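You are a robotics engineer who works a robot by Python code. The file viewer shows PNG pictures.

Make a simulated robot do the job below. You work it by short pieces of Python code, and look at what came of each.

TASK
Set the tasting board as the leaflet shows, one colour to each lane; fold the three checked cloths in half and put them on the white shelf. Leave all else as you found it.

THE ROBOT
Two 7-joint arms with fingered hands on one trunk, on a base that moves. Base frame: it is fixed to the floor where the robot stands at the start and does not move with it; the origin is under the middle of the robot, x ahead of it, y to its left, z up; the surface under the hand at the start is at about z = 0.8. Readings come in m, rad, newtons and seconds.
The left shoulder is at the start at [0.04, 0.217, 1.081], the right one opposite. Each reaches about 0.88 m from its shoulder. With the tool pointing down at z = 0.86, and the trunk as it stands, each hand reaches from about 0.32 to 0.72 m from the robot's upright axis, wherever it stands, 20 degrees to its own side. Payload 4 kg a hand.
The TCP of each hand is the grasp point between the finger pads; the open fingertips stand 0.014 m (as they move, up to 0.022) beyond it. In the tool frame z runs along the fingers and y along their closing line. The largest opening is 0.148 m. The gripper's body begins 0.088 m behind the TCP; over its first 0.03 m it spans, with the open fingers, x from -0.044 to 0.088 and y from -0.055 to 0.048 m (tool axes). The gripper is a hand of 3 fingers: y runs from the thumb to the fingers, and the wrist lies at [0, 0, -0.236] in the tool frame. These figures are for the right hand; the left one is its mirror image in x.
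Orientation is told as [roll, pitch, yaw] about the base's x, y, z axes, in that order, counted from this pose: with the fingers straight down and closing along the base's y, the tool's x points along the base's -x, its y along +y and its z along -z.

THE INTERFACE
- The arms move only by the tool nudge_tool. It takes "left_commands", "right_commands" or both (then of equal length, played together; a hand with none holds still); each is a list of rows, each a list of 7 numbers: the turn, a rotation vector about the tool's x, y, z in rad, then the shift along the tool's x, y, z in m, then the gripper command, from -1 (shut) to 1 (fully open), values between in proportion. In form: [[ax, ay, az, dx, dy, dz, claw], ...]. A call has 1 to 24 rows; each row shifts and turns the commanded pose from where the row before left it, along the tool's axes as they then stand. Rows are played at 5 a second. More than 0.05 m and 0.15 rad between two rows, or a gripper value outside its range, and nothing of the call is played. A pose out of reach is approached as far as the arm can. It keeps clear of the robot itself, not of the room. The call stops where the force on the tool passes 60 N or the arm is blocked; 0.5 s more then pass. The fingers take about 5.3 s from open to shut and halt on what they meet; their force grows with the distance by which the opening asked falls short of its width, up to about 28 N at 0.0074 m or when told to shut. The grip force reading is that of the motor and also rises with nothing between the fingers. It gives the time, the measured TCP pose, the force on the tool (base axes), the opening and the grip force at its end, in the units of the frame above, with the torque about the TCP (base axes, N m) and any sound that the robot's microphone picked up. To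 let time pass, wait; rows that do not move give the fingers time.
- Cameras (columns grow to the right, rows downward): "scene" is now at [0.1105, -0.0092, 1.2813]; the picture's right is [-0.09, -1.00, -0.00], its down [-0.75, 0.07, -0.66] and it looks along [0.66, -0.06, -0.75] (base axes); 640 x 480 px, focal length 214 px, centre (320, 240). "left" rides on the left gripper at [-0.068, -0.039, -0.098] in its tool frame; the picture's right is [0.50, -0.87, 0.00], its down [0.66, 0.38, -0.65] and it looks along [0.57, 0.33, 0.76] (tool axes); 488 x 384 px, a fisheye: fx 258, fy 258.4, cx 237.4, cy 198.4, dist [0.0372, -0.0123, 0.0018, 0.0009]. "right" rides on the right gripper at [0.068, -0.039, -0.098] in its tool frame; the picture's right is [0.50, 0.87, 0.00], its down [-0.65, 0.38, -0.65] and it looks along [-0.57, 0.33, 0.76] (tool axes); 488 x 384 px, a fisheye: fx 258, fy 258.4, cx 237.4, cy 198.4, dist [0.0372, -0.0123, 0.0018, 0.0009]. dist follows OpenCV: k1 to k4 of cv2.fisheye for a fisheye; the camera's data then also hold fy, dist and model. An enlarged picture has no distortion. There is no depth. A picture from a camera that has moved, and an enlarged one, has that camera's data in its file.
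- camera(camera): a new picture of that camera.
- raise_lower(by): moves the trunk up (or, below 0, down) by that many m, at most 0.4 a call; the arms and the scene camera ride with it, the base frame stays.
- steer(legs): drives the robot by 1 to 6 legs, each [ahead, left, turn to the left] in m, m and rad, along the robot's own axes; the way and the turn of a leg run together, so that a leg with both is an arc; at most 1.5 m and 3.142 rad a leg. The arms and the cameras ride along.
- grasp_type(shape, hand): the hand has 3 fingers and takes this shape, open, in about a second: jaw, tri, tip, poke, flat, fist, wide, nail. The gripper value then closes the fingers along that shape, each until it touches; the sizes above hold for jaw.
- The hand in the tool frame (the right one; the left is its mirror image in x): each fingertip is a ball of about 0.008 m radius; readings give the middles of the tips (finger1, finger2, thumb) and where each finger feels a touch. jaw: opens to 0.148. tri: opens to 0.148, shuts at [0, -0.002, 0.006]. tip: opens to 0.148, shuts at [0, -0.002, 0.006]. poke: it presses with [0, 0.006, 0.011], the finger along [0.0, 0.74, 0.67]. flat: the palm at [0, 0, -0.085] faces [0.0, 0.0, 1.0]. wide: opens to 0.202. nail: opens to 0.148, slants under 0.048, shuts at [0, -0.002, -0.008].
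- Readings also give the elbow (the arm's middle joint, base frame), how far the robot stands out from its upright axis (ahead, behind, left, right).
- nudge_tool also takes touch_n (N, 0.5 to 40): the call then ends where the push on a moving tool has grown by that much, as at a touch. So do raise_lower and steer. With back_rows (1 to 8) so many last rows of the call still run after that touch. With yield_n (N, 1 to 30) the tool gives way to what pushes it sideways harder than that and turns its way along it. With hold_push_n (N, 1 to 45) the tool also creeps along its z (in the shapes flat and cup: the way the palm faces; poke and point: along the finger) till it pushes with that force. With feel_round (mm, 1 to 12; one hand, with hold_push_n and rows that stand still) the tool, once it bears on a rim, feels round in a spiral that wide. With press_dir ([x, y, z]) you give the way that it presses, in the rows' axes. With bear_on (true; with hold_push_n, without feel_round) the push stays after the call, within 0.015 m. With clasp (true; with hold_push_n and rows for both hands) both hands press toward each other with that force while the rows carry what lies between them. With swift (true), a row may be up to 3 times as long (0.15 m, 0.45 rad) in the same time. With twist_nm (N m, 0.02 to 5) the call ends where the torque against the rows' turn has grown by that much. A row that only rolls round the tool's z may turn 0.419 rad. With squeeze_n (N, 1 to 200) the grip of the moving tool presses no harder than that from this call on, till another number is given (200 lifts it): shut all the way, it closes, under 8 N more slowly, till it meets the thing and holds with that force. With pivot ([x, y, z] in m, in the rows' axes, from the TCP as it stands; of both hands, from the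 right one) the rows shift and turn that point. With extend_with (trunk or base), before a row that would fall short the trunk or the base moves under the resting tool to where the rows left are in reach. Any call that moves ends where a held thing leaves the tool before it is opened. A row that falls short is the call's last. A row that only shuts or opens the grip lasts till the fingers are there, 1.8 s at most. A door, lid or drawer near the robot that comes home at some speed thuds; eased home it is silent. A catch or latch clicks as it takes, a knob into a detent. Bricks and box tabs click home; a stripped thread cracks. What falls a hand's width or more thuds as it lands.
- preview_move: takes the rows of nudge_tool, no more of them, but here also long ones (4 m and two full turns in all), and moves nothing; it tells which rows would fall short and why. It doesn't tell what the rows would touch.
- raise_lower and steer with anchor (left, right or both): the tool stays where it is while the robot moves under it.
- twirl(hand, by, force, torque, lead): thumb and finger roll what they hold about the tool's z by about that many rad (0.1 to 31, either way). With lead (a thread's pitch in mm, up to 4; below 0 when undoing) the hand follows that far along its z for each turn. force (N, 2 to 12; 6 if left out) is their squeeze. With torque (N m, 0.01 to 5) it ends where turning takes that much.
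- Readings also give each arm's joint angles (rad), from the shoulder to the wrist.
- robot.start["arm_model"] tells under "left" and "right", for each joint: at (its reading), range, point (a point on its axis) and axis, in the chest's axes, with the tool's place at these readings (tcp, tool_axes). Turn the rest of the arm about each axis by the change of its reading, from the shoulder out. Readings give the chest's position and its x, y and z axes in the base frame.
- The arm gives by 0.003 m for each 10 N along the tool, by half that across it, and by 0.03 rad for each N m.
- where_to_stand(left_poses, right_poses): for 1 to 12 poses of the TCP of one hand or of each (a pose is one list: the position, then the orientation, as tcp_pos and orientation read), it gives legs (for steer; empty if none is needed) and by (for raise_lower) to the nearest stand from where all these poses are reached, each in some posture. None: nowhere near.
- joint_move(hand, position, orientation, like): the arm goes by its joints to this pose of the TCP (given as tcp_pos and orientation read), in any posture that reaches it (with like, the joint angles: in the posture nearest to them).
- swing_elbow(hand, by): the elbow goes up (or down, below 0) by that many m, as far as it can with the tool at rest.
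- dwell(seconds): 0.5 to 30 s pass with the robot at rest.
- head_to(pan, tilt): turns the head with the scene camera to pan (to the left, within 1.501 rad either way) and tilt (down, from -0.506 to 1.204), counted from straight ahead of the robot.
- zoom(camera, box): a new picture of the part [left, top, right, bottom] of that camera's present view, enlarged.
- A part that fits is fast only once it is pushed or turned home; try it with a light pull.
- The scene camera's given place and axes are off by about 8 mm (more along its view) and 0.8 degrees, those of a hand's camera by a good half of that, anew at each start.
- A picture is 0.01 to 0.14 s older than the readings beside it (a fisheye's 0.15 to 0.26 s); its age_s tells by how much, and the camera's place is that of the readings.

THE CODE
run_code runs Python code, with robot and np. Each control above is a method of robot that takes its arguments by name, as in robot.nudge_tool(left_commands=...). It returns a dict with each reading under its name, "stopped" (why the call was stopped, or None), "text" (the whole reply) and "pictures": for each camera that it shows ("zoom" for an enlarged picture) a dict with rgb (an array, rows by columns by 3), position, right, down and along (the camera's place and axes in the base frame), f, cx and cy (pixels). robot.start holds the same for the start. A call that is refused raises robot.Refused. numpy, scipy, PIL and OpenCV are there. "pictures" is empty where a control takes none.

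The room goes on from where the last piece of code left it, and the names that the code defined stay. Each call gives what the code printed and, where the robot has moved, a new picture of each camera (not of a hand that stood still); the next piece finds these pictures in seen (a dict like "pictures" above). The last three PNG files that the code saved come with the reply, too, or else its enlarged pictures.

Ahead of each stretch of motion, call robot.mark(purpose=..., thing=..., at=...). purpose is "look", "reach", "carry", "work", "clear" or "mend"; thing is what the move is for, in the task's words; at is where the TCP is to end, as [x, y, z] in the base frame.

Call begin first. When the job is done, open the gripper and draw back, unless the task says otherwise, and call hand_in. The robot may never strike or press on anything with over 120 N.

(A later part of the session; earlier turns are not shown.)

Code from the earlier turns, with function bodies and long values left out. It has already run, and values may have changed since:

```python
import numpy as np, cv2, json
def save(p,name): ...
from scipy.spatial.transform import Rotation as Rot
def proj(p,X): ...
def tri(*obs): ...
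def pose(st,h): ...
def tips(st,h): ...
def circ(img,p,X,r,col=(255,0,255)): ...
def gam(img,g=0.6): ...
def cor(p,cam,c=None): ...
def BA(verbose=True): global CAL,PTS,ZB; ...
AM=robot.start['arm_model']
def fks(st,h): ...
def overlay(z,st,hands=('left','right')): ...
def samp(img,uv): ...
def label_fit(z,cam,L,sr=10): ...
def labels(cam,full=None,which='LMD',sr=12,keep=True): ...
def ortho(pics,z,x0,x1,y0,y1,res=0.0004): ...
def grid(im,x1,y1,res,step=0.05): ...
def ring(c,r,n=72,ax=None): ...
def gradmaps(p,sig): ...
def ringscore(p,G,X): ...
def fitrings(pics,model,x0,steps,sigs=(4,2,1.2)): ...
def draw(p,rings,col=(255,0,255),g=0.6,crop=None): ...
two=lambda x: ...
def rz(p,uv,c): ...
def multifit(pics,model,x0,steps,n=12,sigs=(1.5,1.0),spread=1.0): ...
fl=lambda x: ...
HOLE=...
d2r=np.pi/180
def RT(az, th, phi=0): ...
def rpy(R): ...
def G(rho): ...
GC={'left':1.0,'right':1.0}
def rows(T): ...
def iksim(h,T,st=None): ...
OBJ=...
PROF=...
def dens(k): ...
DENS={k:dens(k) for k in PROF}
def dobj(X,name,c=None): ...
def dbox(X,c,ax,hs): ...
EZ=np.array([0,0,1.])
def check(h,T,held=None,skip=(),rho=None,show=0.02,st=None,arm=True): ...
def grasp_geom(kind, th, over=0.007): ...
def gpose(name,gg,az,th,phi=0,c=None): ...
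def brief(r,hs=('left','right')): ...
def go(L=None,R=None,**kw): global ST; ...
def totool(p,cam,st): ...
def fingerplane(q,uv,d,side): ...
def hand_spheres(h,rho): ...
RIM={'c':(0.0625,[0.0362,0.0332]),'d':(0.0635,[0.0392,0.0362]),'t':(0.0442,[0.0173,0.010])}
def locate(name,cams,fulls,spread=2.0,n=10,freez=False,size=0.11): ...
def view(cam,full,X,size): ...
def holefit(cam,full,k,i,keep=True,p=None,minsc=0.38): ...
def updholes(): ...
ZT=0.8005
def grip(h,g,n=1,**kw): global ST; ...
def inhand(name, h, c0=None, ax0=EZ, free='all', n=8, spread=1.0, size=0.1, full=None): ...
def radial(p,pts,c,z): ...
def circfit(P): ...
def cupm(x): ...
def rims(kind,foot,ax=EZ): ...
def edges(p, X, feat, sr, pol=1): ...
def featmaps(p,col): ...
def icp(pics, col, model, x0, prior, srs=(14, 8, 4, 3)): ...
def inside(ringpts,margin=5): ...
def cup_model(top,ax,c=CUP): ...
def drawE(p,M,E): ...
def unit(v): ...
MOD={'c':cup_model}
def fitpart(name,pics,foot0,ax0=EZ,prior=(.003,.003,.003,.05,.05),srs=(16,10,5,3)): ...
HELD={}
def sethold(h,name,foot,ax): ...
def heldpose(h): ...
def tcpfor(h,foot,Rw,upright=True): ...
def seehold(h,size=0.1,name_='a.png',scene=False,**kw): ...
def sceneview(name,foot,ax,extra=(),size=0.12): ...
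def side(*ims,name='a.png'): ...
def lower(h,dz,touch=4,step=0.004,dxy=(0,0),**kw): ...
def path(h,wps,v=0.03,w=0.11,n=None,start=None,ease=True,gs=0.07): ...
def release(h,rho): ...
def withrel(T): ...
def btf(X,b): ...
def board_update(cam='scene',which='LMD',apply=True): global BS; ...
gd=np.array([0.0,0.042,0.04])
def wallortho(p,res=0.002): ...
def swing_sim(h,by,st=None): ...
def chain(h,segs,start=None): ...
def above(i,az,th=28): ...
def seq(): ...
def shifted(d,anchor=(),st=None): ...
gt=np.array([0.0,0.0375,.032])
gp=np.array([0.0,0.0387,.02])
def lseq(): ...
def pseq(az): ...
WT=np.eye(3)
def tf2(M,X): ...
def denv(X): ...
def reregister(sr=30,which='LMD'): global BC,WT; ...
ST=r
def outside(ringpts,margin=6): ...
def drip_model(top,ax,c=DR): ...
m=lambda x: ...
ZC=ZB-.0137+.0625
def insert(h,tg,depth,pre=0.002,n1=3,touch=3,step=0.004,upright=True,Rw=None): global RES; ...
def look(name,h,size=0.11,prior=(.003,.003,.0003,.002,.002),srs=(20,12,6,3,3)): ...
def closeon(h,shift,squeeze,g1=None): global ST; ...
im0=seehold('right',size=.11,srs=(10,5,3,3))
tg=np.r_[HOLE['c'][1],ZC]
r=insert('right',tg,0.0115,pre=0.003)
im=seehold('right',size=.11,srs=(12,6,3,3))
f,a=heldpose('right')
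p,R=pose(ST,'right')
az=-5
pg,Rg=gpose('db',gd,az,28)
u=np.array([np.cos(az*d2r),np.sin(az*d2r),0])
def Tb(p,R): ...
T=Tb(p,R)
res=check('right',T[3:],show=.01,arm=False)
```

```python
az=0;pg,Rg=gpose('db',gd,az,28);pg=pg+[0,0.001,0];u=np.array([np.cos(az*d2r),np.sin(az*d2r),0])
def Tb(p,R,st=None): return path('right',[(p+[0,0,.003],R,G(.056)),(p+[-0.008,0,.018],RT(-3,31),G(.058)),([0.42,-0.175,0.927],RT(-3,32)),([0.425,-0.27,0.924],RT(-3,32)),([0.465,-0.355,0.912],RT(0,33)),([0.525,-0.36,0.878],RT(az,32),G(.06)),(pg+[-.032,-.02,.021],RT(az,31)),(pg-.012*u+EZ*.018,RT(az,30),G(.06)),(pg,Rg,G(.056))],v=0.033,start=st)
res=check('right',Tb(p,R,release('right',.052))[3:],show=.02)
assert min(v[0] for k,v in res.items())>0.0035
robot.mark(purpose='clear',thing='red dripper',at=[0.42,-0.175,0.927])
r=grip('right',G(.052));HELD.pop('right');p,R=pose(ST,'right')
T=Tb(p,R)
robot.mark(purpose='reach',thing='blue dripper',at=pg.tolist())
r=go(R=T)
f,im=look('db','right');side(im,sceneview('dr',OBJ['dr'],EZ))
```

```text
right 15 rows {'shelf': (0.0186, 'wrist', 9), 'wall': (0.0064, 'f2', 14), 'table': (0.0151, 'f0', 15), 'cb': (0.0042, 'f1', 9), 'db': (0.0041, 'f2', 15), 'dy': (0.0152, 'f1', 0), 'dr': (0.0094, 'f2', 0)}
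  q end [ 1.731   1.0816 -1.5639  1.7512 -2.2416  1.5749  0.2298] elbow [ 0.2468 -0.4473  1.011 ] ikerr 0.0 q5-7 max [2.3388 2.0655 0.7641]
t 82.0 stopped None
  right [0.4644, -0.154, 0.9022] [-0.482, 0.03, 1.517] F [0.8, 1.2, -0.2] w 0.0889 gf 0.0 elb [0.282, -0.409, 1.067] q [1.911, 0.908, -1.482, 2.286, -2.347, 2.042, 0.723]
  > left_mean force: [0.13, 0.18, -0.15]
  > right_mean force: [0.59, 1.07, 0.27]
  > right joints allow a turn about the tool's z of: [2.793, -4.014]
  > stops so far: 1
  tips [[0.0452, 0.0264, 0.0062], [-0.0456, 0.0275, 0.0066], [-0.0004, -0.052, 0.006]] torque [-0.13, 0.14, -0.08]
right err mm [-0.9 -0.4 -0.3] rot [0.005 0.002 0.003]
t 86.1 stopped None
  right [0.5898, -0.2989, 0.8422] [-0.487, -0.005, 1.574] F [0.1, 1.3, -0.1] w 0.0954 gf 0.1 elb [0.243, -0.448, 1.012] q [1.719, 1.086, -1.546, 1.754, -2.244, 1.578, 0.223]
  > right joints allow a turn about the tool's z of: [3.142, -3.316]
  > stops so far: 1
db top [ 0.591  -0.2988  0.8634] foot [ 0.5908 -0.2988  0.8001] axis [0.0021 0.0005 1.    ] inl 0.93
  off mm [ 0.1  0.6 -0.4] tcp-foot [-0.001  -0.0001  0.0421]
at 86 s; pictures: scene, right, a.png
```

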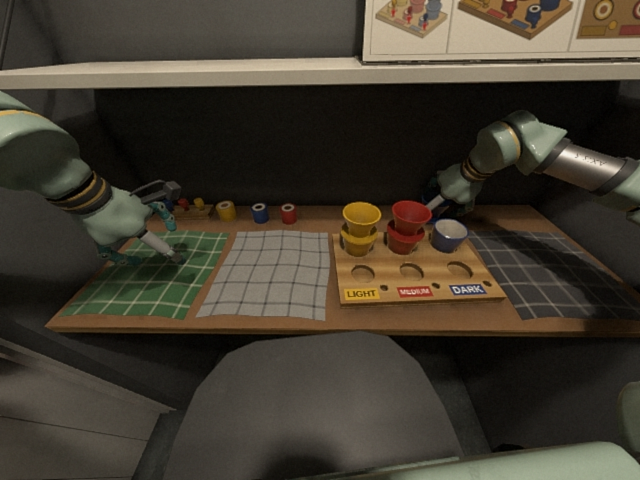

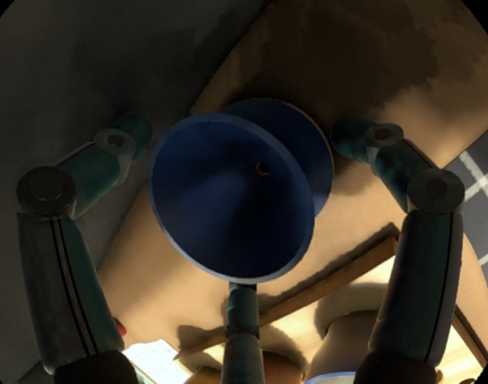

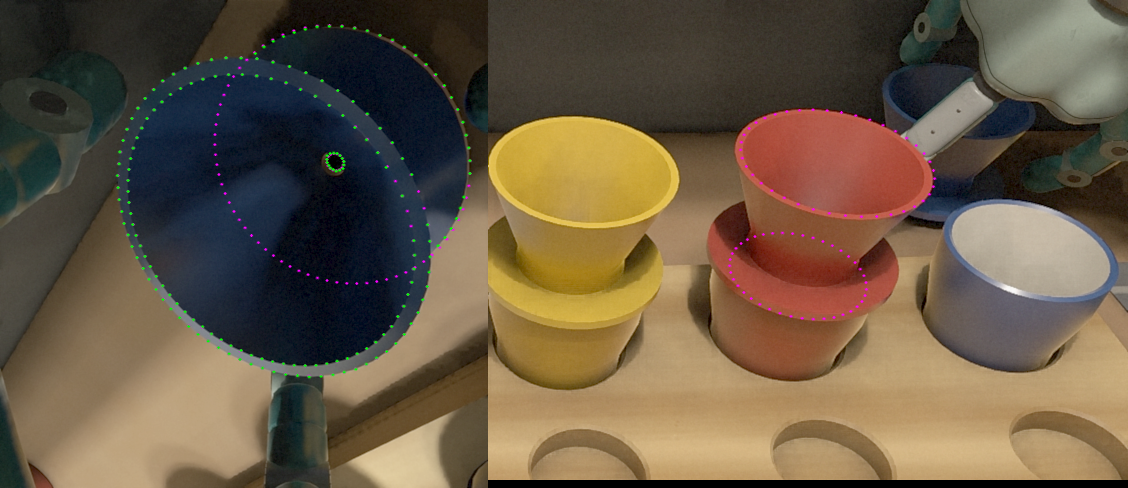

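```python
OBJ['db']=f
r=closeon('right',[0,0,0],6)
sethold('right','db',f,EZ);im0=seehold('right',size=.11,srs=(10,5,3,3));print(HELD['right'])
board_update()
tg=np.r_[HOLE['c'][2],ZC]
T=path('right',[tcpfor('right',[0.578,-0.318,ZT+.013],RT(0,28),False),tcpfor('right',[0.52,-0.365,ZT+.030],RT(-2,30),False),tcpfor('right',[0.465,-0.36,ZT+.062],RT(-3,29),False),tcpfor('right',[0.453,-0.325,ZC+.014],RT(-3,28),False),tcpfor('right',tg+EZ*.009,RT(-3,27),False)],v=0.025)
res=check('right',T,held=HELD['right'],rho=0.04,show=.03)
assert r['right_gripper_force']>4 and min(v[0] for k,v in res.items() if k!='table')>0.003
robot.mark(purpose='carry',thing='blue dripper',at=tcpfor('right',tg-EZ*.010,RT(-3,27))[0].tolist())
r=go(R=T)
im=seehold('right',size=.11,srs=(20,12,6,3,3));f,a=heldpose('right');print('foot - cup mm',(f-tg)*1000,HELD['right'])
side(im0,im,sceneview('db',f,a,[ring(tg,.0345,60)]))
```

```text
t 88.5 stopped None
  right [0.5898, -0.2992, 0.8416] [-0.487, -0.005, 1.573] F [0.2, 1.3, 0.2] w 0.067 gf 6.1 elb [0.242, -0.449, 1.011] q [1.717, 1.087, -1.546, 1.756, -2.244, 1.576, 0.225]
  > left_mean force: [0.12, 0.06, -0.31]
  > right_mean force: [0.41, 1.28, -0.18]
  > right_touch: [[0.0229, 0.0128, 0.0048], [-0.0236, 0.0127, 0.0047], [0.0012, -0.0459, -0.0003]]
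  > right joints allow a turn about the tool's z of: [3.142, -3.316]
  > stops so far: 1
  tips [[0.0286, 0.0163, 0.0064], [-0.0287, 0.0165, 0.0067], [-0.0007, -0.0493, 0.0062]]
db top [ 0.5906 -0.3001  0.8636] foot [ 0.5911 -0.3005  0.8004] axis [-0.0077  0.0071  0.9999] inl 0.88
  moved in hand mm [ 0.3 -1.7  0.3] tilt [-0.008  0.007 -0.   ]
('db', array([0.0015, 0.0181, 0.037 ]), array([-0.0121, -0.4611, -0.8873]))
scene board shift mm/mrad [-1.1  0.8 -4.4] 12 pts rms 0.28
right 14 rows {'shelf': (0.0198, 'wrist', 5), 'wall': (0.0205, 'f2', 0), 'table': (-0.0004, 'held', 0), 'board': (0.0151, 'held', 4), 'cb': (0.0086, 'held', 14), 'dr': (0.0188, 'f1', 14)}
  q end [ 1.9551  1.2049 -1.4575  2.2035 -2.2518  2.0026  0.3798] elbow [ 0.1971 -0.4703  1.0415] ikerr 0.0 q5-7 max [2.2518 2.0026 0.3798]
right err mm [0.5 1.  0.3] rot [-0.004 -0.002 -0.005]
t 91.9 stopped None
  right [0.4558, -0.2581, 0.9223] [-0.473, 0.004, 1.513] F [0.3, 0.7, -1.2] w 0.067 gf 6.2 elb [0.194, -0.469, 1.046] q [1.967, 1.203, -1.475, 2.208, -2.255, 1.998, 0.393]
  > right_touch: [[0.0236, 0.0141, 0.0044], [-0.024, 0.0131, 0.0059], [0.0006, -0.0462, 0.0]]
  > right joints allow a turn about the tool's z of: [3.142, -3.491]
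  > stops so far: 1
db top [ 0.4573 -0.2583  0.9441] foot [ 0.4567 -0.2585  0.8808] axis [0.0101 0.0042 0.9999] inl 0.88
  moved in hand mm [ 0.3  1.3 -0.2] tilt [ 0.003 -0.012  0.   ]
foot - cup mm [0.7896 2.1362 9.0326] ('db', array([0.0002, 0.0181, 0.0373]), array([-0.0008, -0.4643, -0.8857]))
at 92 s; pictures: scene, right, a.png
```

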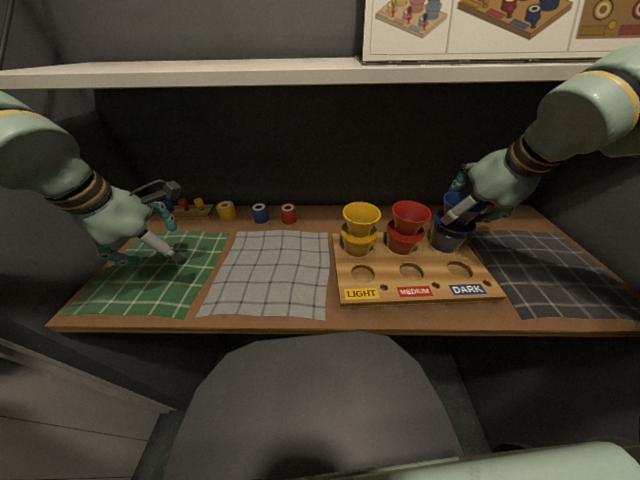

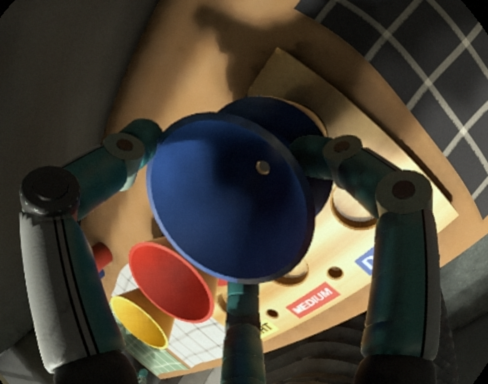

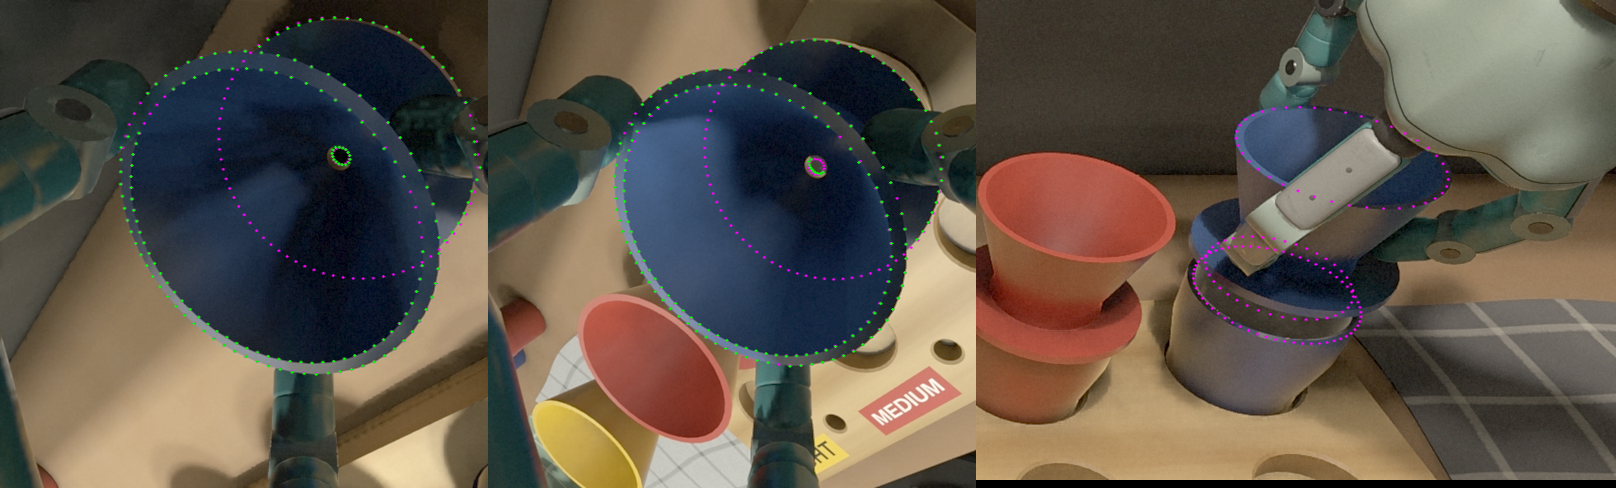

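```python
r=insert('right',tg+[0,0.0005,0],0.0115,pre=0.003)
im=seehold('right',size=.11,srs=(12,6,3,3));f,a=heldpose('right');print('foot - cup mm',(f-tg)*1000,HELD['right'])
side(im,sceneview('db',f,a,[ring(tg,.0345,60)]))
OBJ['db']=np.r_[HOLE['c'][2],ZC-.010]
def based(x,y,hd,st=None,anchor=(),dz=0.0,trace=None):
    # state after driving to (x,y,heading); anchored hands stay
    st=st or ST;x0,y0,h0=st['robot x, y, heading'];s=dict(st)
    for u in np.linspace(0,1,9)[1:]:
        Rz=Rot.from_euler('z',(hd-h0)*u).as_matrix();o0=np.array([x0,y0,0]);o1=o0+u*np.array([x-x0,y-y0,dz]);prev=s;s=dict(prev)
        s['chest position']=o1+Rz@(np.array(st['chest position'])-o0);s['chest axes']=np.array(st['chest axes'])@Rz.T;s['robot x, y, heading']=[o1[0],o1[1],h0+(hd-h0)*u]
        for h in ('left','right'):
            p,R=pose(st,h)
            if h in anchor:
                t=dict(s);t[h+'_tcp_pos']=fks(s,h)[2]+(p-fks(st,h)[2]);s[h+'_joint angles']=iksim(h,[(p,R,0)]*2,t)[-1][0]
            else: s[h+'_tcp_pos']=o1+Rz@(p-o0);s[h+'_orientation']=rpy(Rz@R)
        if trace is not None: trace.append(s)
    return s
def after(h,T,st=None):
    st=st or ST;s=dict(st);s[h+'_joint angles']=iksim(h,T,st)[-1][0];s[h+'_tcp_pos']=T[-1][0];s[h+'_orientation']=rpy(T[-1][1]);return s
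def pseq(az,azp,phi,th=18):
    out=[]
    for n_,i in (('pb',2),('pr',1),('py',0)):
        pg,Rg=gpose(n_,gp,az,th,phi)
        out+=[[(pg+[-.03,0,.015],RT(az,th+8,phi),G(.03)),(pg,Rg)],[(pg+[-.05,0,.02],RT(az,th+8,phi)),([0.36,0.06,0.89],RT(azp,th,phi)),gpose(None,gp,azp,th,phi,c=np.r_[HOLE['p'][i],ZB+.004])],[([0.36,0.06,0.89],RT(azp,th,phi))]]
    return out
SK2=list(OBJ)+['table','board','leaflet','wall','holder']
for (x,y,hd) in ((0,0,0),(0,-0.02,-0.2),(0,-0.04,-0.25),(0,-0.06,-0.15),(0,-0.02,-0.35)):
    print('--',x,y,hd);s_=based(x,y,hd);st0=(*pose(s_,'left'),G(.05))
    check('left',chain('left',lseq(),st0),st=s_,skip=SK2,show=0.08)
    check('left',chain('left',lseq()[:1]+pseq(0,-20,-120),st0),st=s_,skip=SK2,show=0.08)
```

```text
right 7 rows {'shelf': (0.0355, 'wrist', 0)}
  q end [ 1.9151  1.2327 -1.4803  2.2476 -2.2736  1.9383  0.4351] elbow [ 0.1913 -0.4736  1.0328] ikerr 0.0 q5-7 max [2.2736 1.9984 0.4351]
right err mm [-0.6 -0.3  0.6] rot [0.004 0.001 0.002]
t 93.8 stopped None
  right [0.454, -0.2602, 0.9024] [-0.482, -0.005, 1.515] F [1.4, 1.8, 0.6] w 0.067 gf 6.5 elb [0.187, -0.474, 1.034] q [1.913, 1.236, -1.473, 2.248, -2.271, 1.937, 0.433]
  > right_touch: [[0.0228, 0.0135, 0.0052], [-0.0243, 0.0134, 0.0057], [0.0008, -0.0458, 0.0]]
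  > right joints allow a turn about the tool's z of: [2.967, -3.491]
  > stops so far: 1
db top [ 0.4552 -0.2609  0.9244] foot [ 0.4555 -0.2599  0.8611] axis [-0.0053 -0.0149  0.9999] inl 0.91
  moved in hand mm [0.2 0.3 0.2] tilt [-0.006 -0.011 -0.   ]
foot - cup mm [ -0.3727   0.7252 -10.6414] ('db', array([-0.0001,  0.0178,  0.0373]), array([ 0.0102, -0.4596, -0.8881]))
-- 0 0 0
left 118 rows {'shelf': (-0.0008, 'wrist', 5), 'lwall': (0.0512, 'elbow', 90)}
  q end [ 1.988   0.5905 -1.5732  2.2837 -1.8081  1.565  -1.8042] elbow [0.3364 0.3926 1.1084] ikerr 0.0 q5-7 max [2.0822 1.7904 2.2157]
left 162 rows {'shelf': (-0.0008, 'wrist', 5), 'lwall': (0.0176, 'f1', 22)}
  q end [ 2.1036  0.4876 -1.6098  2.3621 -1.8952  1.6432 -1.0559] elbow [0.3343 0.3588 1.1488] ikerr 0.0622 q5-7 max [2.0644 1.7904 2.6407]
-- 0 -0.02 -0.2
left 116 rows {'shelf': (-0.0073, 'wrist', 3), 'lwall': (0.0488, 'elbow', 88)}
  q end [ 2.0911  0.8712 -1.6427  2.4498 -1.7812  1.5925 -1.7421] elbow [0.3577 0.3915 1.105 ] ikerr 0.0 q5-7 max [2.1295 1.7904 2.1809]
left 160 rows {'shelf': (-0.0073, 'wrist', 3), 'lwall': (0.0176, 'f1', 20)}
  q end [ 2.2457  0.7335 -1.724   2.5133 -1.8328  1.6297 -0.9677] elbow [0.3552 0.3536 1.157 ] ikerr 0.0204 q5-7 max [2.2156 1.982  2.5634]
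-- 0 -0.04 -0.25
left 116 rows {'shelf': (-0.018, 'elbow', 32), 'lwall': (0.0626, 'elbow', 89)}
  q end [ 2.1672  0.9974 -1.7056  2.4985 -1.7559  1.6016 -1.7832] elbow [0.3484 0.3921 1.1005] ikerr 0.0 q5-7 max [2.137  1.8641 2.2667]
left 160 rows {'shelf': (-0.009, 'wrist', 3), 'lwall': (0.0176, 'f1', 20)}
  q end [ 2.3771  0.8453 -1.8532  2.5133 -1.7838  1.5776 -0.9896] elbow [0.3411 0.3563 1.1632] ikerr 0.0399 q5-7 max [2.3039 2.1223 2.6314]
-- 0 -0.06 -0.15
left 116 rows {'shelf': (-0.0049, 'wrist', 3)}
  q end [ 2.1214  0.9526 -1.6872  2.4401 -1.7539  1.5859 -1.8875] elbow [0.3179 0.3921 1.099 ] ikerr 0.0 q5-7 max [2.101  1.7904 2.3042]
left 160 rows {'shelf': (-0.0049, 'wrist', 3), 'lwall': (0.0176, 'f1', 20)}
  q end [ 2.2853  0.8287 -1.7793  2.5133 -1.8181  1.6051 -1.1002] elbow [0.3171 0.3609 1.1498] ikerr 0.0155 q5-7 max [2.1769 1.9535 2.8015]
-- 0 -0.02 -0.35
left 116 rows {'shelf': (-0.0343, 'elbow', 26), 'lwall': (0.0426, 'elbow', 88)}
  q end [ 2.2248  1.0383 -1.736   2.5133 -1.7522  1.6146 -1.6831] elbow [0.3774 0.3892 1.1029] ikerr 0.017 q5-7 max [2.1756 1.9816 2.2526]
left 160 rows {'shelf': (-0.0164, 'elbow', 55), 'lwall': (0.0176, 'f1', 20)}
  q end [ 2.5746  0.8271 -2.06    2.5133 -1.7057  1.4395 -0.8722] elbow [0.3463 0.3488 1.196 ] ikerr 0.0637 q5-7 max [2.4686 2.3266 2.545 ]
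at 94 s; pictures: scene, right, a.png
```

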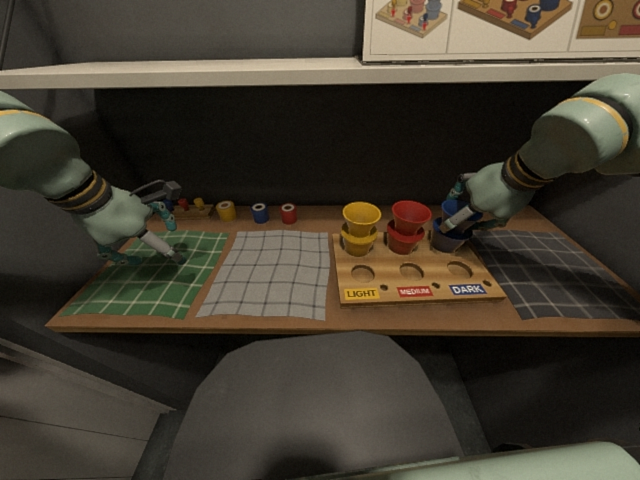

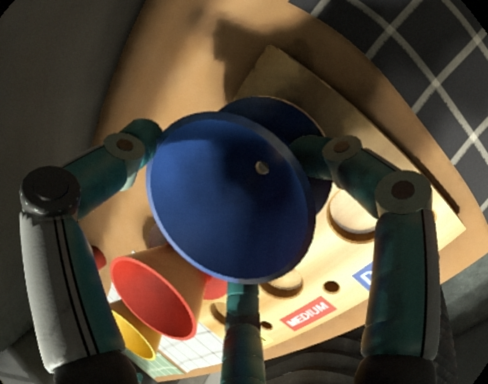

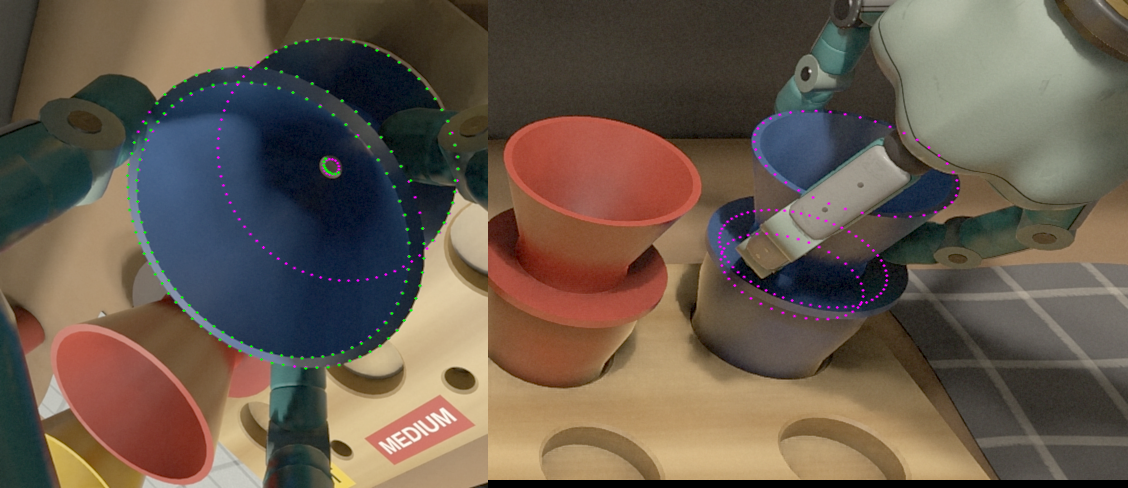

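```python
import io,contextlib
def quiet(f,*a,**k):
    with contextlib.redirect_stdout(io.StringIO()): return f(*a,**k)
def metrics(h,T,st,skip=SK2):
    sim=iksim(h,T,st);lim=np.array(AM[h]['range']);Q=np.array([s[0] for s in sim]);mg=np.minimum(Q-lim[:,0],lim[:,1]-Q).min(0)
    res={}
    for q,P,e in sim:
        F=np.linspace(P[3],P[5],8)[:-1];rad=np.array([.07,.058,.05,.045,.04,.04,.045])
        for k,d in denv(F).items(): res[k]=min(res.get(k,9),(d-rad).min())
    return dict(j=int(np.argmin(mg))+1,mg=round(mg.min(),2),err=round(max(s[2] for s in sim),3),**{k:round(res[k],3) for k in ('shelf','lwall','rwall')})
def keyseq():
    out=[]
    for n_,i in (('tb',2),('ty',0)):
        pg,Rg=gpose(n_,gt,-10,16,-120)
        out+=[[(pg+[-.03,0,.025],RT(-10,26,-120),G(.045)),(pg,Rg)],[(pg+[-.05,0,.015],Rg),([0.39,0.06,0.875],RT(-55,16,-120)),gpose(None,gt,-63,16,-120,c=np.r_[HOLE['t'][i],ZB+.004])],[([0.39,0.06,0.88],RT(-55,16,-120))]]
    for n_,i in (('pb',2),('py',0)):
        pg,Rg=gpose(n_,gp,-6,18,-120)
        out+=[[(pg+[-.03,0,.015],RT(-6,26,-120)),(pg,Rg)],[(pg+[-.05,0,.02],RT(-6,26,-120)),([0.40,0.08,0.89],RT(-28,18,-120)),gpose(None,gp,-28,18,-120,c=np.r_[HOLE['p'][i],ZB+.004])],[([0.40,0.08,0.89],RT(-28,18,-120))]]
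    return out
def coarse(h,segs,start):
    T=[start]
    for s in segs: T+=path(h,s,start=T[-1],v=0.07,w=.25,ease=False,gs=9)[1:]
    return T
p,R=pose(ST,'right')
PARK=(np.array([0.575,-0.41,0.86]),RT(-12,28))
def Tpark(p,R,st=None): return path('right',[(p+[0,0,.003],R,G(.056)),(p+[-0.008,0,.018],RT(-3,31),G(.058)),([0.415,-0.28,0.927],RT(-3,32)),([0.425,-0.375,0.915],RT(-8,32)),([0.49,-0.41,0.875],RT(-12,31),G(.05)),PARK+(G(.04),)],v=0.035,start=st)
T=Tpark(p,R,release('right',.052));check('right',T[2:],show=.03);sp=after('right',T)
for (x,y,hd) in [(x,y,hd) for x in (-0.02,-0.05) for y in (-0.03,-0.07) for hd in (-0.12,-0.25)]:
    s_=based(x,y,hd,sp,['right']);st0=(*pose(s_,'left'),G(.05))
    print((x,y,hd),'L',metrics('left',coarse('left',keyseq(),st0),s_),'R',metrics('right',[PARK+(0,)],s_))
```

```text
right 14 rows {'shelf': (0.0224, 'wrist', 10), 'wall': (0.0229, 'f2', 14), 'rwall': (0.0249, 'elbow', 6), 'cb': (0.013, 'f0', 0), 'cr': (0.0219, 'f1', 0), 'db': (0.0009, 'f2', 0), 'dr': (0.0146, 'f1', 0)}
  q end [ 1.795   1.2071 -1.5893  1.6157 -2.2511  1.6249  0.1435] elbow [ 0.2054 -0.4698  1.0137] ikerr 0.0 q5-7 max [2.3018 1.9866 0.4312]
(-0.02, -0.03, -0.12) L {'j': 1, 'mg': np.float64(0.0), 'err': np.float64(0.992), 'shelf': np.float64(0.002), 'lwall': np.float64(0.045), 'rwall': np.float64(0.422)} R {'j': 5, 'mg': np.float64(0.56), 'err': np.float64(0.0), 'shelf': np.float64(0.036), 'lwall': np.float64(0.93), 'rwall': np.float64(0.013)}
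(-0.02, -0.03, -0.25) L {'j': 4, 'mg': np.float64(0.09), 'err': np.float64(0.0), 'shelf': np.float64(0.001), 'lwall': np.float64(0.044), 'rwall': np.float64(0.355)} R {'j': 5, 'mg': np.float64(0.59), 'err': np.float64(0.0), 'shelf': np.float64(0.036), 'lwall': np.float64(0.928), 'rwall': np.float64(0.029)}
(-0.02, -0.07, -0.12) L {'j': 1, 'mg': np.float64(0.0), 'err': np.float64(1.497), 'shelf': np.float64(-0.004), 'lwall': np.float64(0.051), 'rwall': np.float64(0.422)} R {'j': 5, 'mg': np.float64(0.52), 'err': np.float64(0.0), 'shelf': np.float64(0.036), 'lwall': np.float64(0.933), 'rwall': np.float64(-0.01)}
(-0.02, -0.07, -0.25) L {'j': 3, 'mg': np.float64(0.0), 'err': np.float64(0.979), 'shelf': np.float64(-0.003), 'lwall': np.float64(0.05), 'rwall': np.float64(0.351)} R {'j': 5, 'mg': np.float64(0.56), 'err': np.float64(0.0), 'shelf': np.float64(0.036), 'lwall': np.float64(0.931), 'rwall': np.float64(0.006)}
(-0.05, -0.03, -0.12) L {'j': 1, 'mg': np.float64(0.0), 'err': np.float64(0.823), 'shelf': np.float64(0.018), 'lwall': np.float64(0.049), 'rwall': np.float64(0.355)} R {'j': 5, 'mg': np.float64(0.58), 'err': np.float64(0.0), 'shelf': np.float64(0.036), 'lwall': np.float64(0.928), 'rwall': np.float64(0.03)}
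(-0.05, -0.03, -0.25) L {'j': 7, 'mg': np.float64(0.07), 'err': np.float64(0.07), 'shelf': np.float64(0.02), 'lwall': np.float64(0.047), 'rwall': np.float64(0.355)} R {'j': 5, 'mg': np.float64(0.61), 'err': np.float64(0.0), 'shelf': np.float64(0.036), 'lwall': np.float64(0.925), 'rwall': np.float64(0.049)}
(-0.05, -0.07, -0.12) L {'j': 1, 'mg': np.float64(0.0), 'err': np.float64(1.038), 'shelf': np.float64(-0.041), 'lwall': np.float64(0.056), 'rwall': np.float64(0.422)} R {'j': 5, 'mg': np.float64(0.54), 'err': np.float64(0.0), 'shelf': np.float64(0.036), 'lwall': np.float64(0.931), 'rwall': np.float64(0.006)}
(-0.05, -0.07, -0.25) L {'j': 1, 'mg': np.float64(0.0), 'err': np.float64(0.967), 'shelf': np.float64(0.005), 'lwall': np.float64(0.054), 'rwall': np.float64(0.422)} R {'j': 5, 'mg': np.float64(0.58), 'err': np.float64(0.0), 'shelf': np.float64(0.036), 'lwall': np.float64(0.928), 'rwall': np.float64(0.025)}
at 94 s; pictures: none, as the robot has not moved
```

```python
def metrics(h,T,st,skip=SK2):
    sim=iksim(h,T,st);lim=np.array(AM[h]['range']);Q=np.array([s[0] for s in sim]);mg=np.minimum(Q-lim[:,0],lim[:,1]-Q).min(0)
    res={}
    for q,P,e in sim:
        F=np.linspace(P[3],P[5],8)[:-1];rad=np.array([.07,.058,.05,.045,.04,.04,.045])
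        for k,d in denv(F).items(): res[k]=min(res.get(k,9),(d-rad).min())
    return 'margins %s q4 %.2f-%.2f err %.3f shelf %.3f lwall %.3f rwall %.3f'%(np.round(mg,2),Q[:,3].min(),Q[:,3].max(),max(s[2] for s in sim),res['shelf'],res['lwall'],res['rwall'])
for (x,y,hd) in [(-0.02,-0.01,-0.22),(-0.03,-0.01,-0.28),(-0.03,0.01,-0.3),(-0.02,-0.03,-0.25),(-0.035,-0.02,-0.3)]:
    s_=based(x,y,hd,sp,['right']);st0=(*pose(s_,'left'),G(.05));TK=coarse('left',keyseq(),st0)
    print((x,y,hd),'R',metrics('right',[PARK+(0,)],s_))
    for by in (0,-0.05):
        print('   ',by,metrics('left',TK,quiet(swing_sim,'left',by,s_)))
```

```text
(-0.02, -0.01, -0.22) R margins [1.23 1.1  1.   1.05 0.6  1.26 2.7 ] q4 1.46-1.46 err 0.000 shelf 0.036 lwall 0.926 rwall 0.038
    0 margins [0.52 0.16 0.35 0.13 0.73 1.03 0.26] q4 0.73-2.38 err 0.000 shelf 0.009 lwall 0.040 rwall 0.356
    -0.05 margins [1.16 0.17 1.08 0.13 0.51 0.74 0.19] q4 0.73-2.38 err 0.000 shelf 0.027 lwall 0.038 rwall 0.355
(-0.03, -0.01, -0.28) R margins [1.24 0.98 1.   1.18 0.62 1.29 2.75] q4 1.34-1.34 err 0.000 shelf 0.036 lwall 0.924 rwall 0.053
    0 margins [0.34 0.22 0.19 0.12 0.69 0.95 0.25] q4 0.71-2.39 err 0.000 shelf 0.007 lwall 0.042 rwall 0.355
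    -0.05 margins [1.13 0.24 1.05 0.12 0.51 0.74 0.18] q4 0.71-2.39 err 0.000 shelf 0.025 lwall 0.042 rwall 0.355
(-0.03, 0.01, -0.3) R margins [1.24 0.97 1.01 1.24 0.65 1.31 2.82] q4 1.27-1.27 err 0.000 shelf 0.036 lwall 0.922 rwall 0.071
    0 margins [0.39 0.19 0.25 0.13 0.67 0.95 0.35] q4 0.84-2.39 err 0.000 shelf 0.005 lwall 0.029 rwall 0.356
    -0.05 margins [1.15 0.21 1.08 0.13 0.5  0.72 0.26] q4 0.84-2.39 err 0.000 shelf 0.027 lwall 0.028 rwall 0.355
(-0.02, -0.03, -0.25) R margins [1.23 1.03 1.   1.06 0.59 1.26 2.67] q4 1.45-1.45 err 0.000 shelf 0.036 lwall 0.928 rwall 0.029
    0 margins [0.3  0.23 0.15 0.09 0.71 0.94 0.18] q4 0.66-2.42 err 0.000 shelf 0.001 lwall 0.044 rwall 0.355
    -0.05 margins [1.11 0.25 1.04 0.09 0.53 0.76 0.12] q4 0.66-2.42 err 0.000 shelf 0.019 lwall 0.044 rwall 0.355
(-0.035, -0.02, -0.3) R margins [1.24 0.93 1.01 1.22 0.62 1.29 2.75] q4 1.30-1.30 err 0.000 shelf 0.036 lwall 0.924 rwall 0.053
    0 margins [0.17 0.26 0.03 0.11 0.65 0.9  0.17] q4 0.63-2.40 err 0.000 shelf 0.007 lwall 0.044 rwall 0.355
    -0.05 margins [1.09 0.29 1.02 0.11 0.51 0.76 0.11] q4 0.63-2.40 err 0.000 shelf 0.023 lwall 0.044 rwall 0.355
at 94 s; pictures: none, as the robot has not moved
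```

```python
robot.mark(purpose='clear',thing='blue dripper',at=PARK[0].tolist())
r=grip('right',G(.054));HELD.pop('right');p,R=pose(ST,'right')
T=Tpark(p,R);res=check('right',T[3:],show=.03)
r=go(R=T)
tr=[];s_=based(-0.025,-0.005,-0.26,ST,['right'],trace=tr)
for s in tr[::2]+[tr[-1]]:
    print({h:{k:v[:2] for k,v in quiet(check,h,[(*pose(s,h),GC[h])],st=s).items() if v[0]<.045} for h in ('left','right')})
side(sceneview('db',OBJ['db'],EZ))
```

```text
t 95.2 stopped None
  right [0.4541, -0.2603, 0.902] [-0.48, -0.005, 1.515] F [0.3, 1.6, -0.1] w 0.0936 gf 0.2 elb [0.187, -0.474, 1.034] q [1.911, 1.234, -1.473, 2.246, -2.271, 1.937, 0.431]
  > left_mean force: [0.07, 0.1, -0.31]
  > right_mean force: [0.5, 1.48, 0.06]
  > right joints allow a turn about the tool's z of: [2.967, -3.491]
  > stops so far: 1
  tips [[0.0475, 0.0267, 0.0055], [-0.0468, 0.0271, 0.0058], [0.0, -0.055, 0.006]] torque [-0.17, 0.06, -0.11]
right 12 rows {'shelf': (0.0225, 'wrist', 9), 'wall': (0.0229, 'f2', 12), 'rwall': (0.0245, 'elbow', 4), 'cb': (0.0294, 'f1', 2), 'db': (0.0151, 'f2', 0)}
  q end [ 1.7935  1.2059 -1.588   1.6154 -2.2519  1.6251  0.1443] elbow [ 0.2055 -0.47    1.0137] ikerr 0.0 q5-7 max [2.3029 1.9872 0.433 ]
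right err mm [0.6 0.1 0.2] rot [-0.002 -0.001 -0.   ]
t 99.0 stopped None
  right [0.5756, -0.4099, 0.8602] [-0.49, 0.002, 1.361] F [-0.1, 0.9, -0.6] w 0.0644 gf 0.0 elb [0.203, -0.47, 1.015] q [1.782, 1.208, -1.569, 1.621, -2.265, 1.63, 0.145]
  > right joints allow a turn about the tool's z of: [2.967, -3.316]
  > stops so far: 1
{'left': {'lwall': (0.0372, 'fore')}, 'right': {'shelf': (0.0236, 'wrist'), 'wall': (0.0224, 'f2'), 'table': (0.0364, 'f1'), 'leaflet': (0.0396, 'wrist')}}
{'left': {'lwall': (0.0224, 'elbow')}, 'right': {'shelf': (0.0236, 'wrist'), 'wall': (0.0224, 'f2'), 'table': (0.0364, 'f1'), 'leaflet': (0.0396, 'wrist')}}
{'left': {'lwall': (0.0298, 'elbow')}, 'right': {'shelf': (0.0236, 'wrist'), 'wall': (0.0224, 'f2'), 'table': (0.0364, 'f1'), 'leaflet': (0.0396, 'wrist')}}
{'left': {'shelf': (0.0382, 'wrist')}, 'right': {'shelf': (0.0236, 'wrist'), 'wall': (0.0224, 'f2'), 'table': (0.0364, 'f1'), 'leaflet': (0.0396, 'wrist')}}
{'left': {'shelf': (0.0338, 'wrist')}, 'right': {'shelf': (0.0236, 'wrist'), 'wall': (0.0224, 'f2'), 'table': (0.0364, 'f1'), 'leaflet': (0.0396, 'wrist')}}
at 99 s; pictures: scene, right, a.png
```

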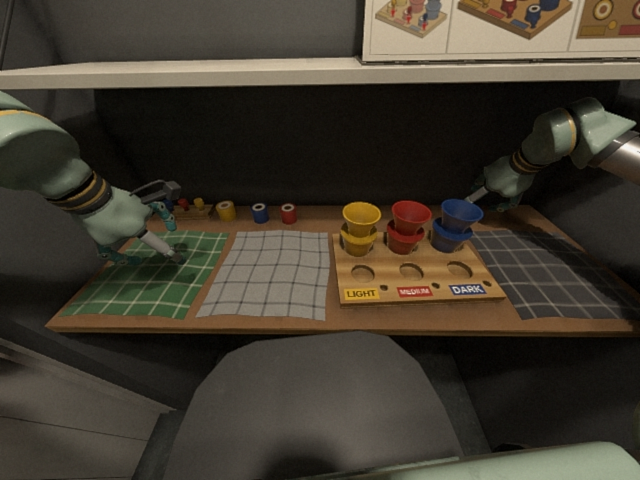

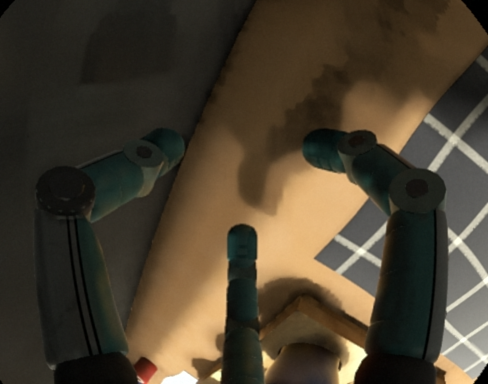

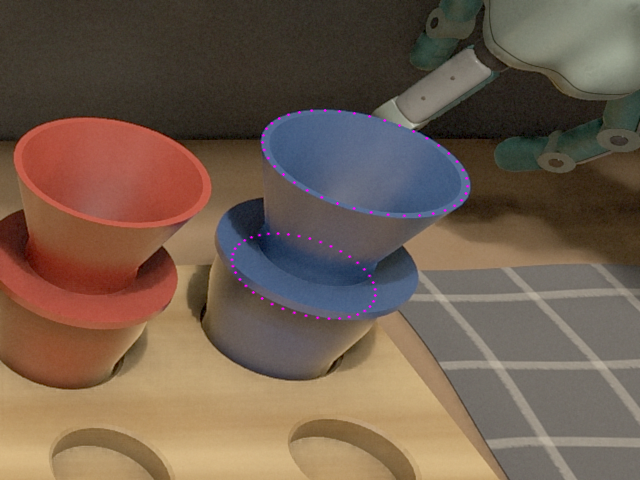

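```python
Fs=robot.camera(camera='scene')['pictures']['scene'];Fl=robot.camera(camera='left')['pictures']['left']
PEGV=[view('scene',Fs,OBJ['pr']+EZ*.035,0.13),view('left',Fl,OBJ['pr']+EZ*.035,0.11)];WT_peg=WT.copy()
side(gam(PEGV[0]['rgb']),gam(PEGV[1]['rgb']),name='b.png')
x0,y0,h0=ST['robot x, y, heading']
def leg(x,y,hd):
    x0,y0,h0=ST['robot x, y, heading'];t=hd-h0;d=Rot.from_euler('z',-(h0+t/2)).apply([x-x0,y-y0,0])/np.sinc(t/2/np.pi);return [float(d[0]),float(d[1]),float(t)]
robot.mark(purpose='reach',thing='tins',at=[0.471,0.15,0.89])
lg=leg(-0.025,-0.005,-0.26);print(lg)
r=robot.steer(legs=[lg],anchor='right');ST=r;brief(r);print(r['robot x, y, heading'])
r=robot.head_to(pan=0.25,tilt=0.75);ST=r
reregister(sr=24)
save(gam(robot.camera(camera='scene')['pictures']['scene']['rgb']),'a.png')
```

```text
[-0.0211932740292585, -0.0885337542494173, -0.26]
t 101.7 stopped None
  left [0.472, 0.1526, 0.8898] [0.162, -0.269, -0.904] F [0.1, 0.6, -0.3] w 0.0842 gf 0.0 elb [0.316, 0.443, 1.084] q [2.129, 1.066, -1.778, 2.192, -2.016, 1.789, -1.641]
  right [0.5784, -0.407, 0.8602] [-0.485, 0.007, 1.367] F [0.8, 0.8, -0.7] w 0.0644 gf 0.0 elb [0.212, -0.49, 1.029] q [1.721, 0.628, -1.536, 1.382, -2.278, 1.606, 0.246]
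  > stops so far: 1
[-0.0238, -0.0091, -0.263]
drift mm/mrad [0.3 0.8 2. ] 12 pts rms 5.45
drift mm/mrad [ 0.  0. -1.] 12 pts rms 0.19
at 103 s; pictures: scene, left, b.png, a.png
```

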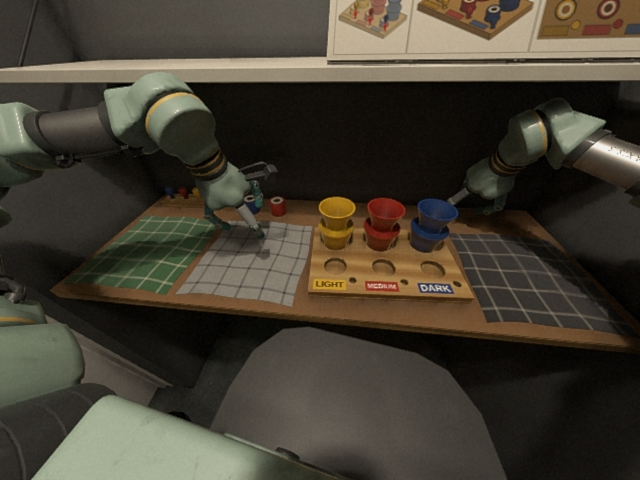

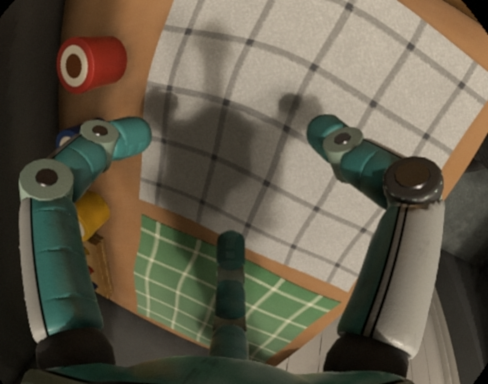

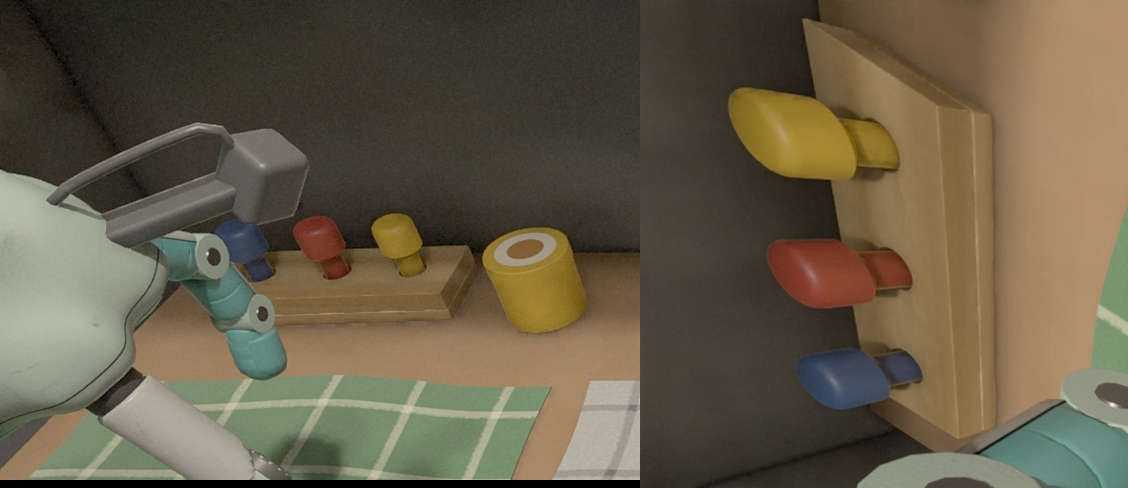

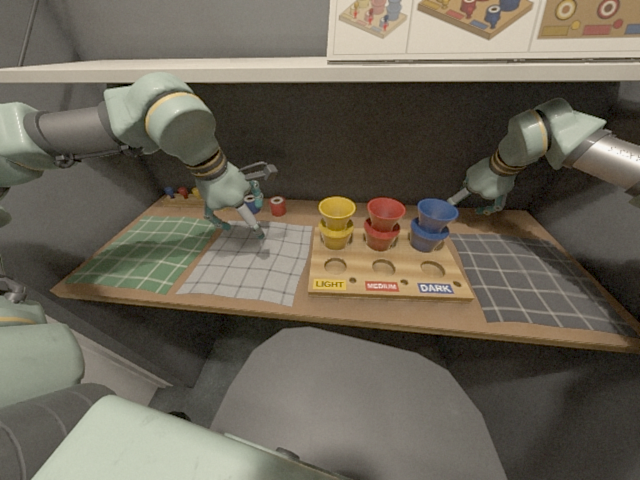

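```python
def tin_model(top,ax): return [(ring(top,TIN['r1'],ax=ax),'key',1,None),(ring(top,TIN['r2'],48,ax=ax),'lum',1,None)]
TIN=dict(r1=0.0173,r2=0.010);MOD['t']=tin_model;RIM['t']=(0.0447,RIM['t'][1]);PROF['t']=[(0,.0233),(.0447,.0233)];DENS['t']=dens('t')
Fs=robot.camera(camera='scene')['pictures']['scene'];Fl=robot.camera(camera='left')['pictures']['left']
pv=[view('scene',Fs,OBJ['tr']+EZ*.045,.07),view('left',Fl,OBJ['tr']+EZ*.045,.06)]
for q in ([pv[0]],[pv[1]]): fitpart('tr',q,OBJ['tr'],prior=(.004,.004,.00005,.001,.001),srs=(14,8,4,3))
f,a,ims=fitpart('tr',pv,OBJ['tr'],prior=(.004,.004,.004,.001,.001),srs=(14,8,4,3));print(OBJ['tr'],OBJ['tb'])
gt=np.array([0.0,0.0376,.032]);AZT=-10
def tinreach(name,pre):
    pg,Rg=gpose(name,gt,AZT,14,-120);u=np.array([np.cos(AZT*d2r),np.sin(AZT*d2r),0])
    return pg,pre+[(pg-.05*u+EZ*.022,RT(AZT,25,-120),G(.045)),(pg-.012*u+EZ*.015,RT(AZT,21,-120),G(.044)),(pg,Rg,G(.042))]
pg,w=tinreach('tb',[([0.53,0.175,0.868],RT(-15,24,-120),G(.047))])
T=path('left',w,v=.025);s_=quiet(swing_sim,'left',-0.05);res=check('left',T,st=s_,show=.03)
assert min(v[0] for v in res.values())>0.004
robot.mark(purpose='reach',thing='blue tin',at=pg.tolist())
r=robot.swing_elbow(hand='left',by=-0.05);ST=r;brief(r,['left'])
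T=path('left',w,v=.025);r=go(L=T)
f,im=look('tb','left',size=.07,prior=(.004,.004,.0003,.002,.002),srs=(24,14,8,4,3));side(*ims,im)
```

```text
tr top [0.6266 0.1146 0.8452] foot [0.6266 0.1146 0.8005] axis [-0.0004 -0.0001  1.    ] inl 0.93
tr top [0.6226 0.1146 0.8452] foot [0.6223 0.1146 0.8005] axis [ 0.0065 -0.0002  1.    ] inl 0.96
tr top [0.6157 0.1125 0.852 ] foot [0.6157 0.1107 0.8073] axis [0.     0.0402 0.9992] inl 0.76
[0.6266 0.1143 0.8005] [0.6403 0.1977 0.8005]
left 11 rows {'shelf': (0.0164, 'wrist', 6), 'wall': (0.0091, 'f0', 11), 'table': (0.0182, 'f2', 11), 'tr': (0.0188, 'f2', 11), 'tb': (0.0092, 'f1', 11)}
  q end [ 1.6949  0.9104 -1.4836  1.4852 -2.2757  1.908  -2.0579] elbow [0.38   0.3904 1.0121] ikerr 0.0 q5-7 max [2.3564 2.0712 2.0579]
t 104.2 stopped None
  left [0.4721, 0.1525, 0.8898] [0.162, -0.267, -0.904] F [0.2, 0.0, -0.4] w 0.0842 gf 0.0 elb [0.335, 0.438, 1.037] q [1.82, 1.068, -1.381, 2.192, -2.199, 2.058, -1.761]
  > stops so far: 1
left err mm [0.  0.2 0.2] rot [-0.004  0.001 -0.004]
t 106.9 stopped None
  left [0.6403, 0.1979, 0.8383] [0.12, -0.213, -0.714] F [0.0, 0.5, -0.2] w 0.068 gf 0.0 elb [0.375, 0.392, 1.017] q [1.709, 0.916, -1.501, 1.489, -2.255, 1.89, -2.053]
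  > left joints allow a turn about the tool's z of: [1.047, -5.411]
  > stops so far: 1
tb top [0.6372 0.1971 0.8438] foot [0.6368 0.1972 0.7991] axis [ 0.0089 -0.0011  1.    ] inl 0.87
  off mm [-3.5 -0.6 -1.4] tcp-foot [0.0035 0.0007 0.0392]
at 107 s; pictures: scene, left, a.png
```

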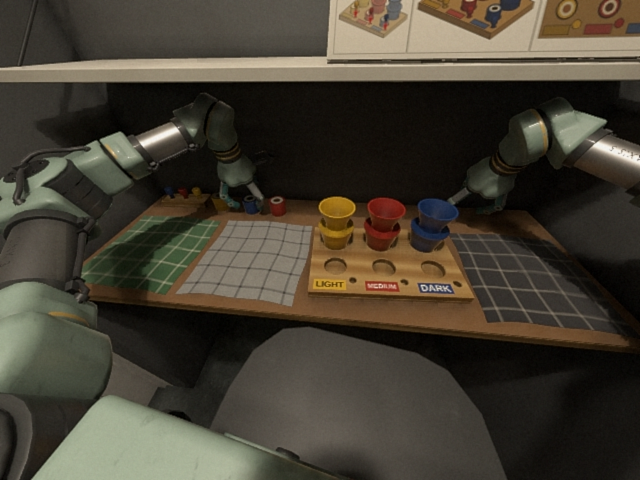

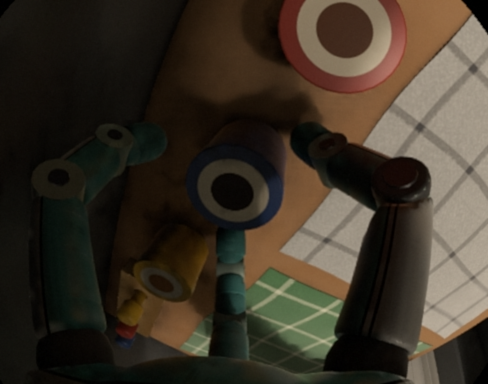

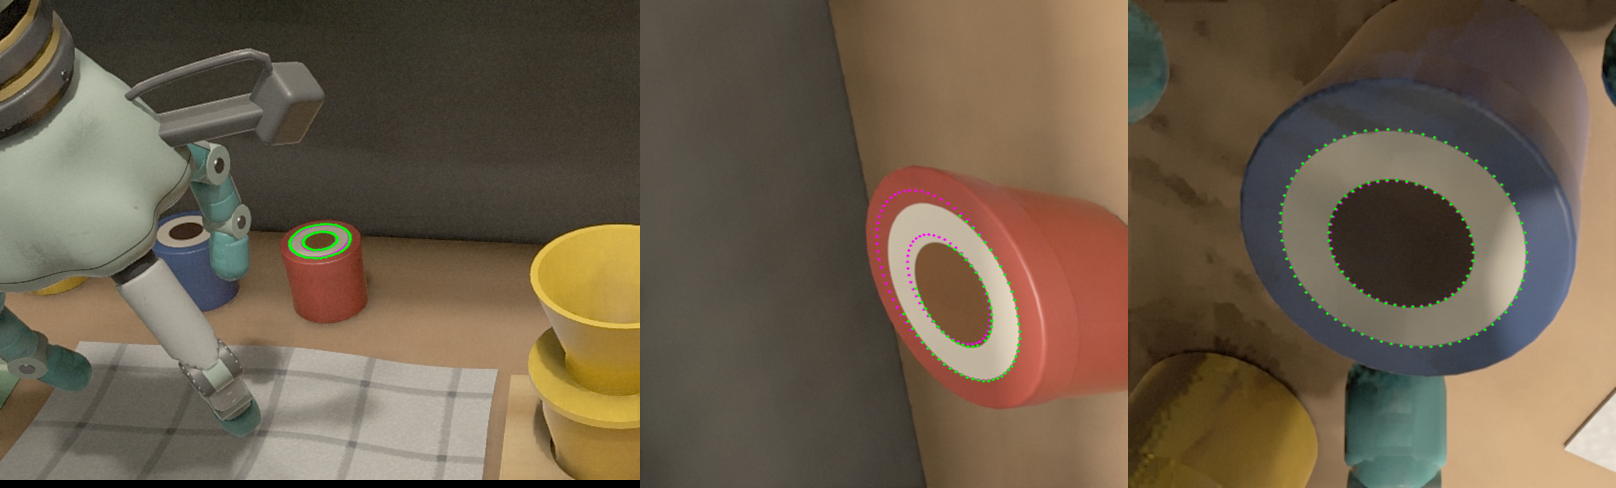

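```python
Fl=robot.camera(camera='left')['pictures']['left'];Fs=robot.camera(camera='scene')['pictures']['scene']
pr2=view('left',Fl,OBJ['tr']+[-.003,0,.045],.06)
def tm(x): return [(ring(x[:3],x[3]),'key',1,None),(ring(x[:3],x[4],48),'lum',1,None)]
cen=[]
for q in (pv[0],pv[1],pr2):
    x,s_,E=icp([q],'r',tm,[0.6235,0.1146,0.8452,.0173,.01],[.004,.004,.00001,.002,.002],srs=(24,14,8,4,3));print(x,s_);cen.append((q,*proj(q,x[:3])))
print('left+left',tri(cen[1],cen[2]),'scene+left',tri(cen[0],cen[2]),'all',tri(*cen))
im=gam(Fl['rgb']).copy()
for X in tips(ST,'left'): circ(im,cor(Fl,'left'),X,0.0085)
z=view('scene',Fs,np.array(ST['left_tcp_pos']),.13);im2=gam(z['rgb']).copy()
for X in tips(ST,'left'): circ(im2,z,X,0.0085)
side(cv2.resize(im,None,fx=1.5,fy=1.5),im2,drawE(pr2,tm(x),E))
```

```text
[0.6267 0.1146 0.8452 0.018  0.0099] 1.0
[0.6226 0.1146 0.8452 0.0171 0.01  ] 1.0
[0.6243 0.1152 0.8452 0.0169 0.0101] 1.0
left+left (array([0.6242, 0.1149, 0.8438]), [0.0001, 0.0001]) scene+left (array([0.6246, 0.1148, 0.8463]), [0.0006, 0.0006]) all (array([0.6243, 0.1147, 0.8453]), [0.0013, 0.0012, 0.0005])
at 107 s; pictures: a.png
```

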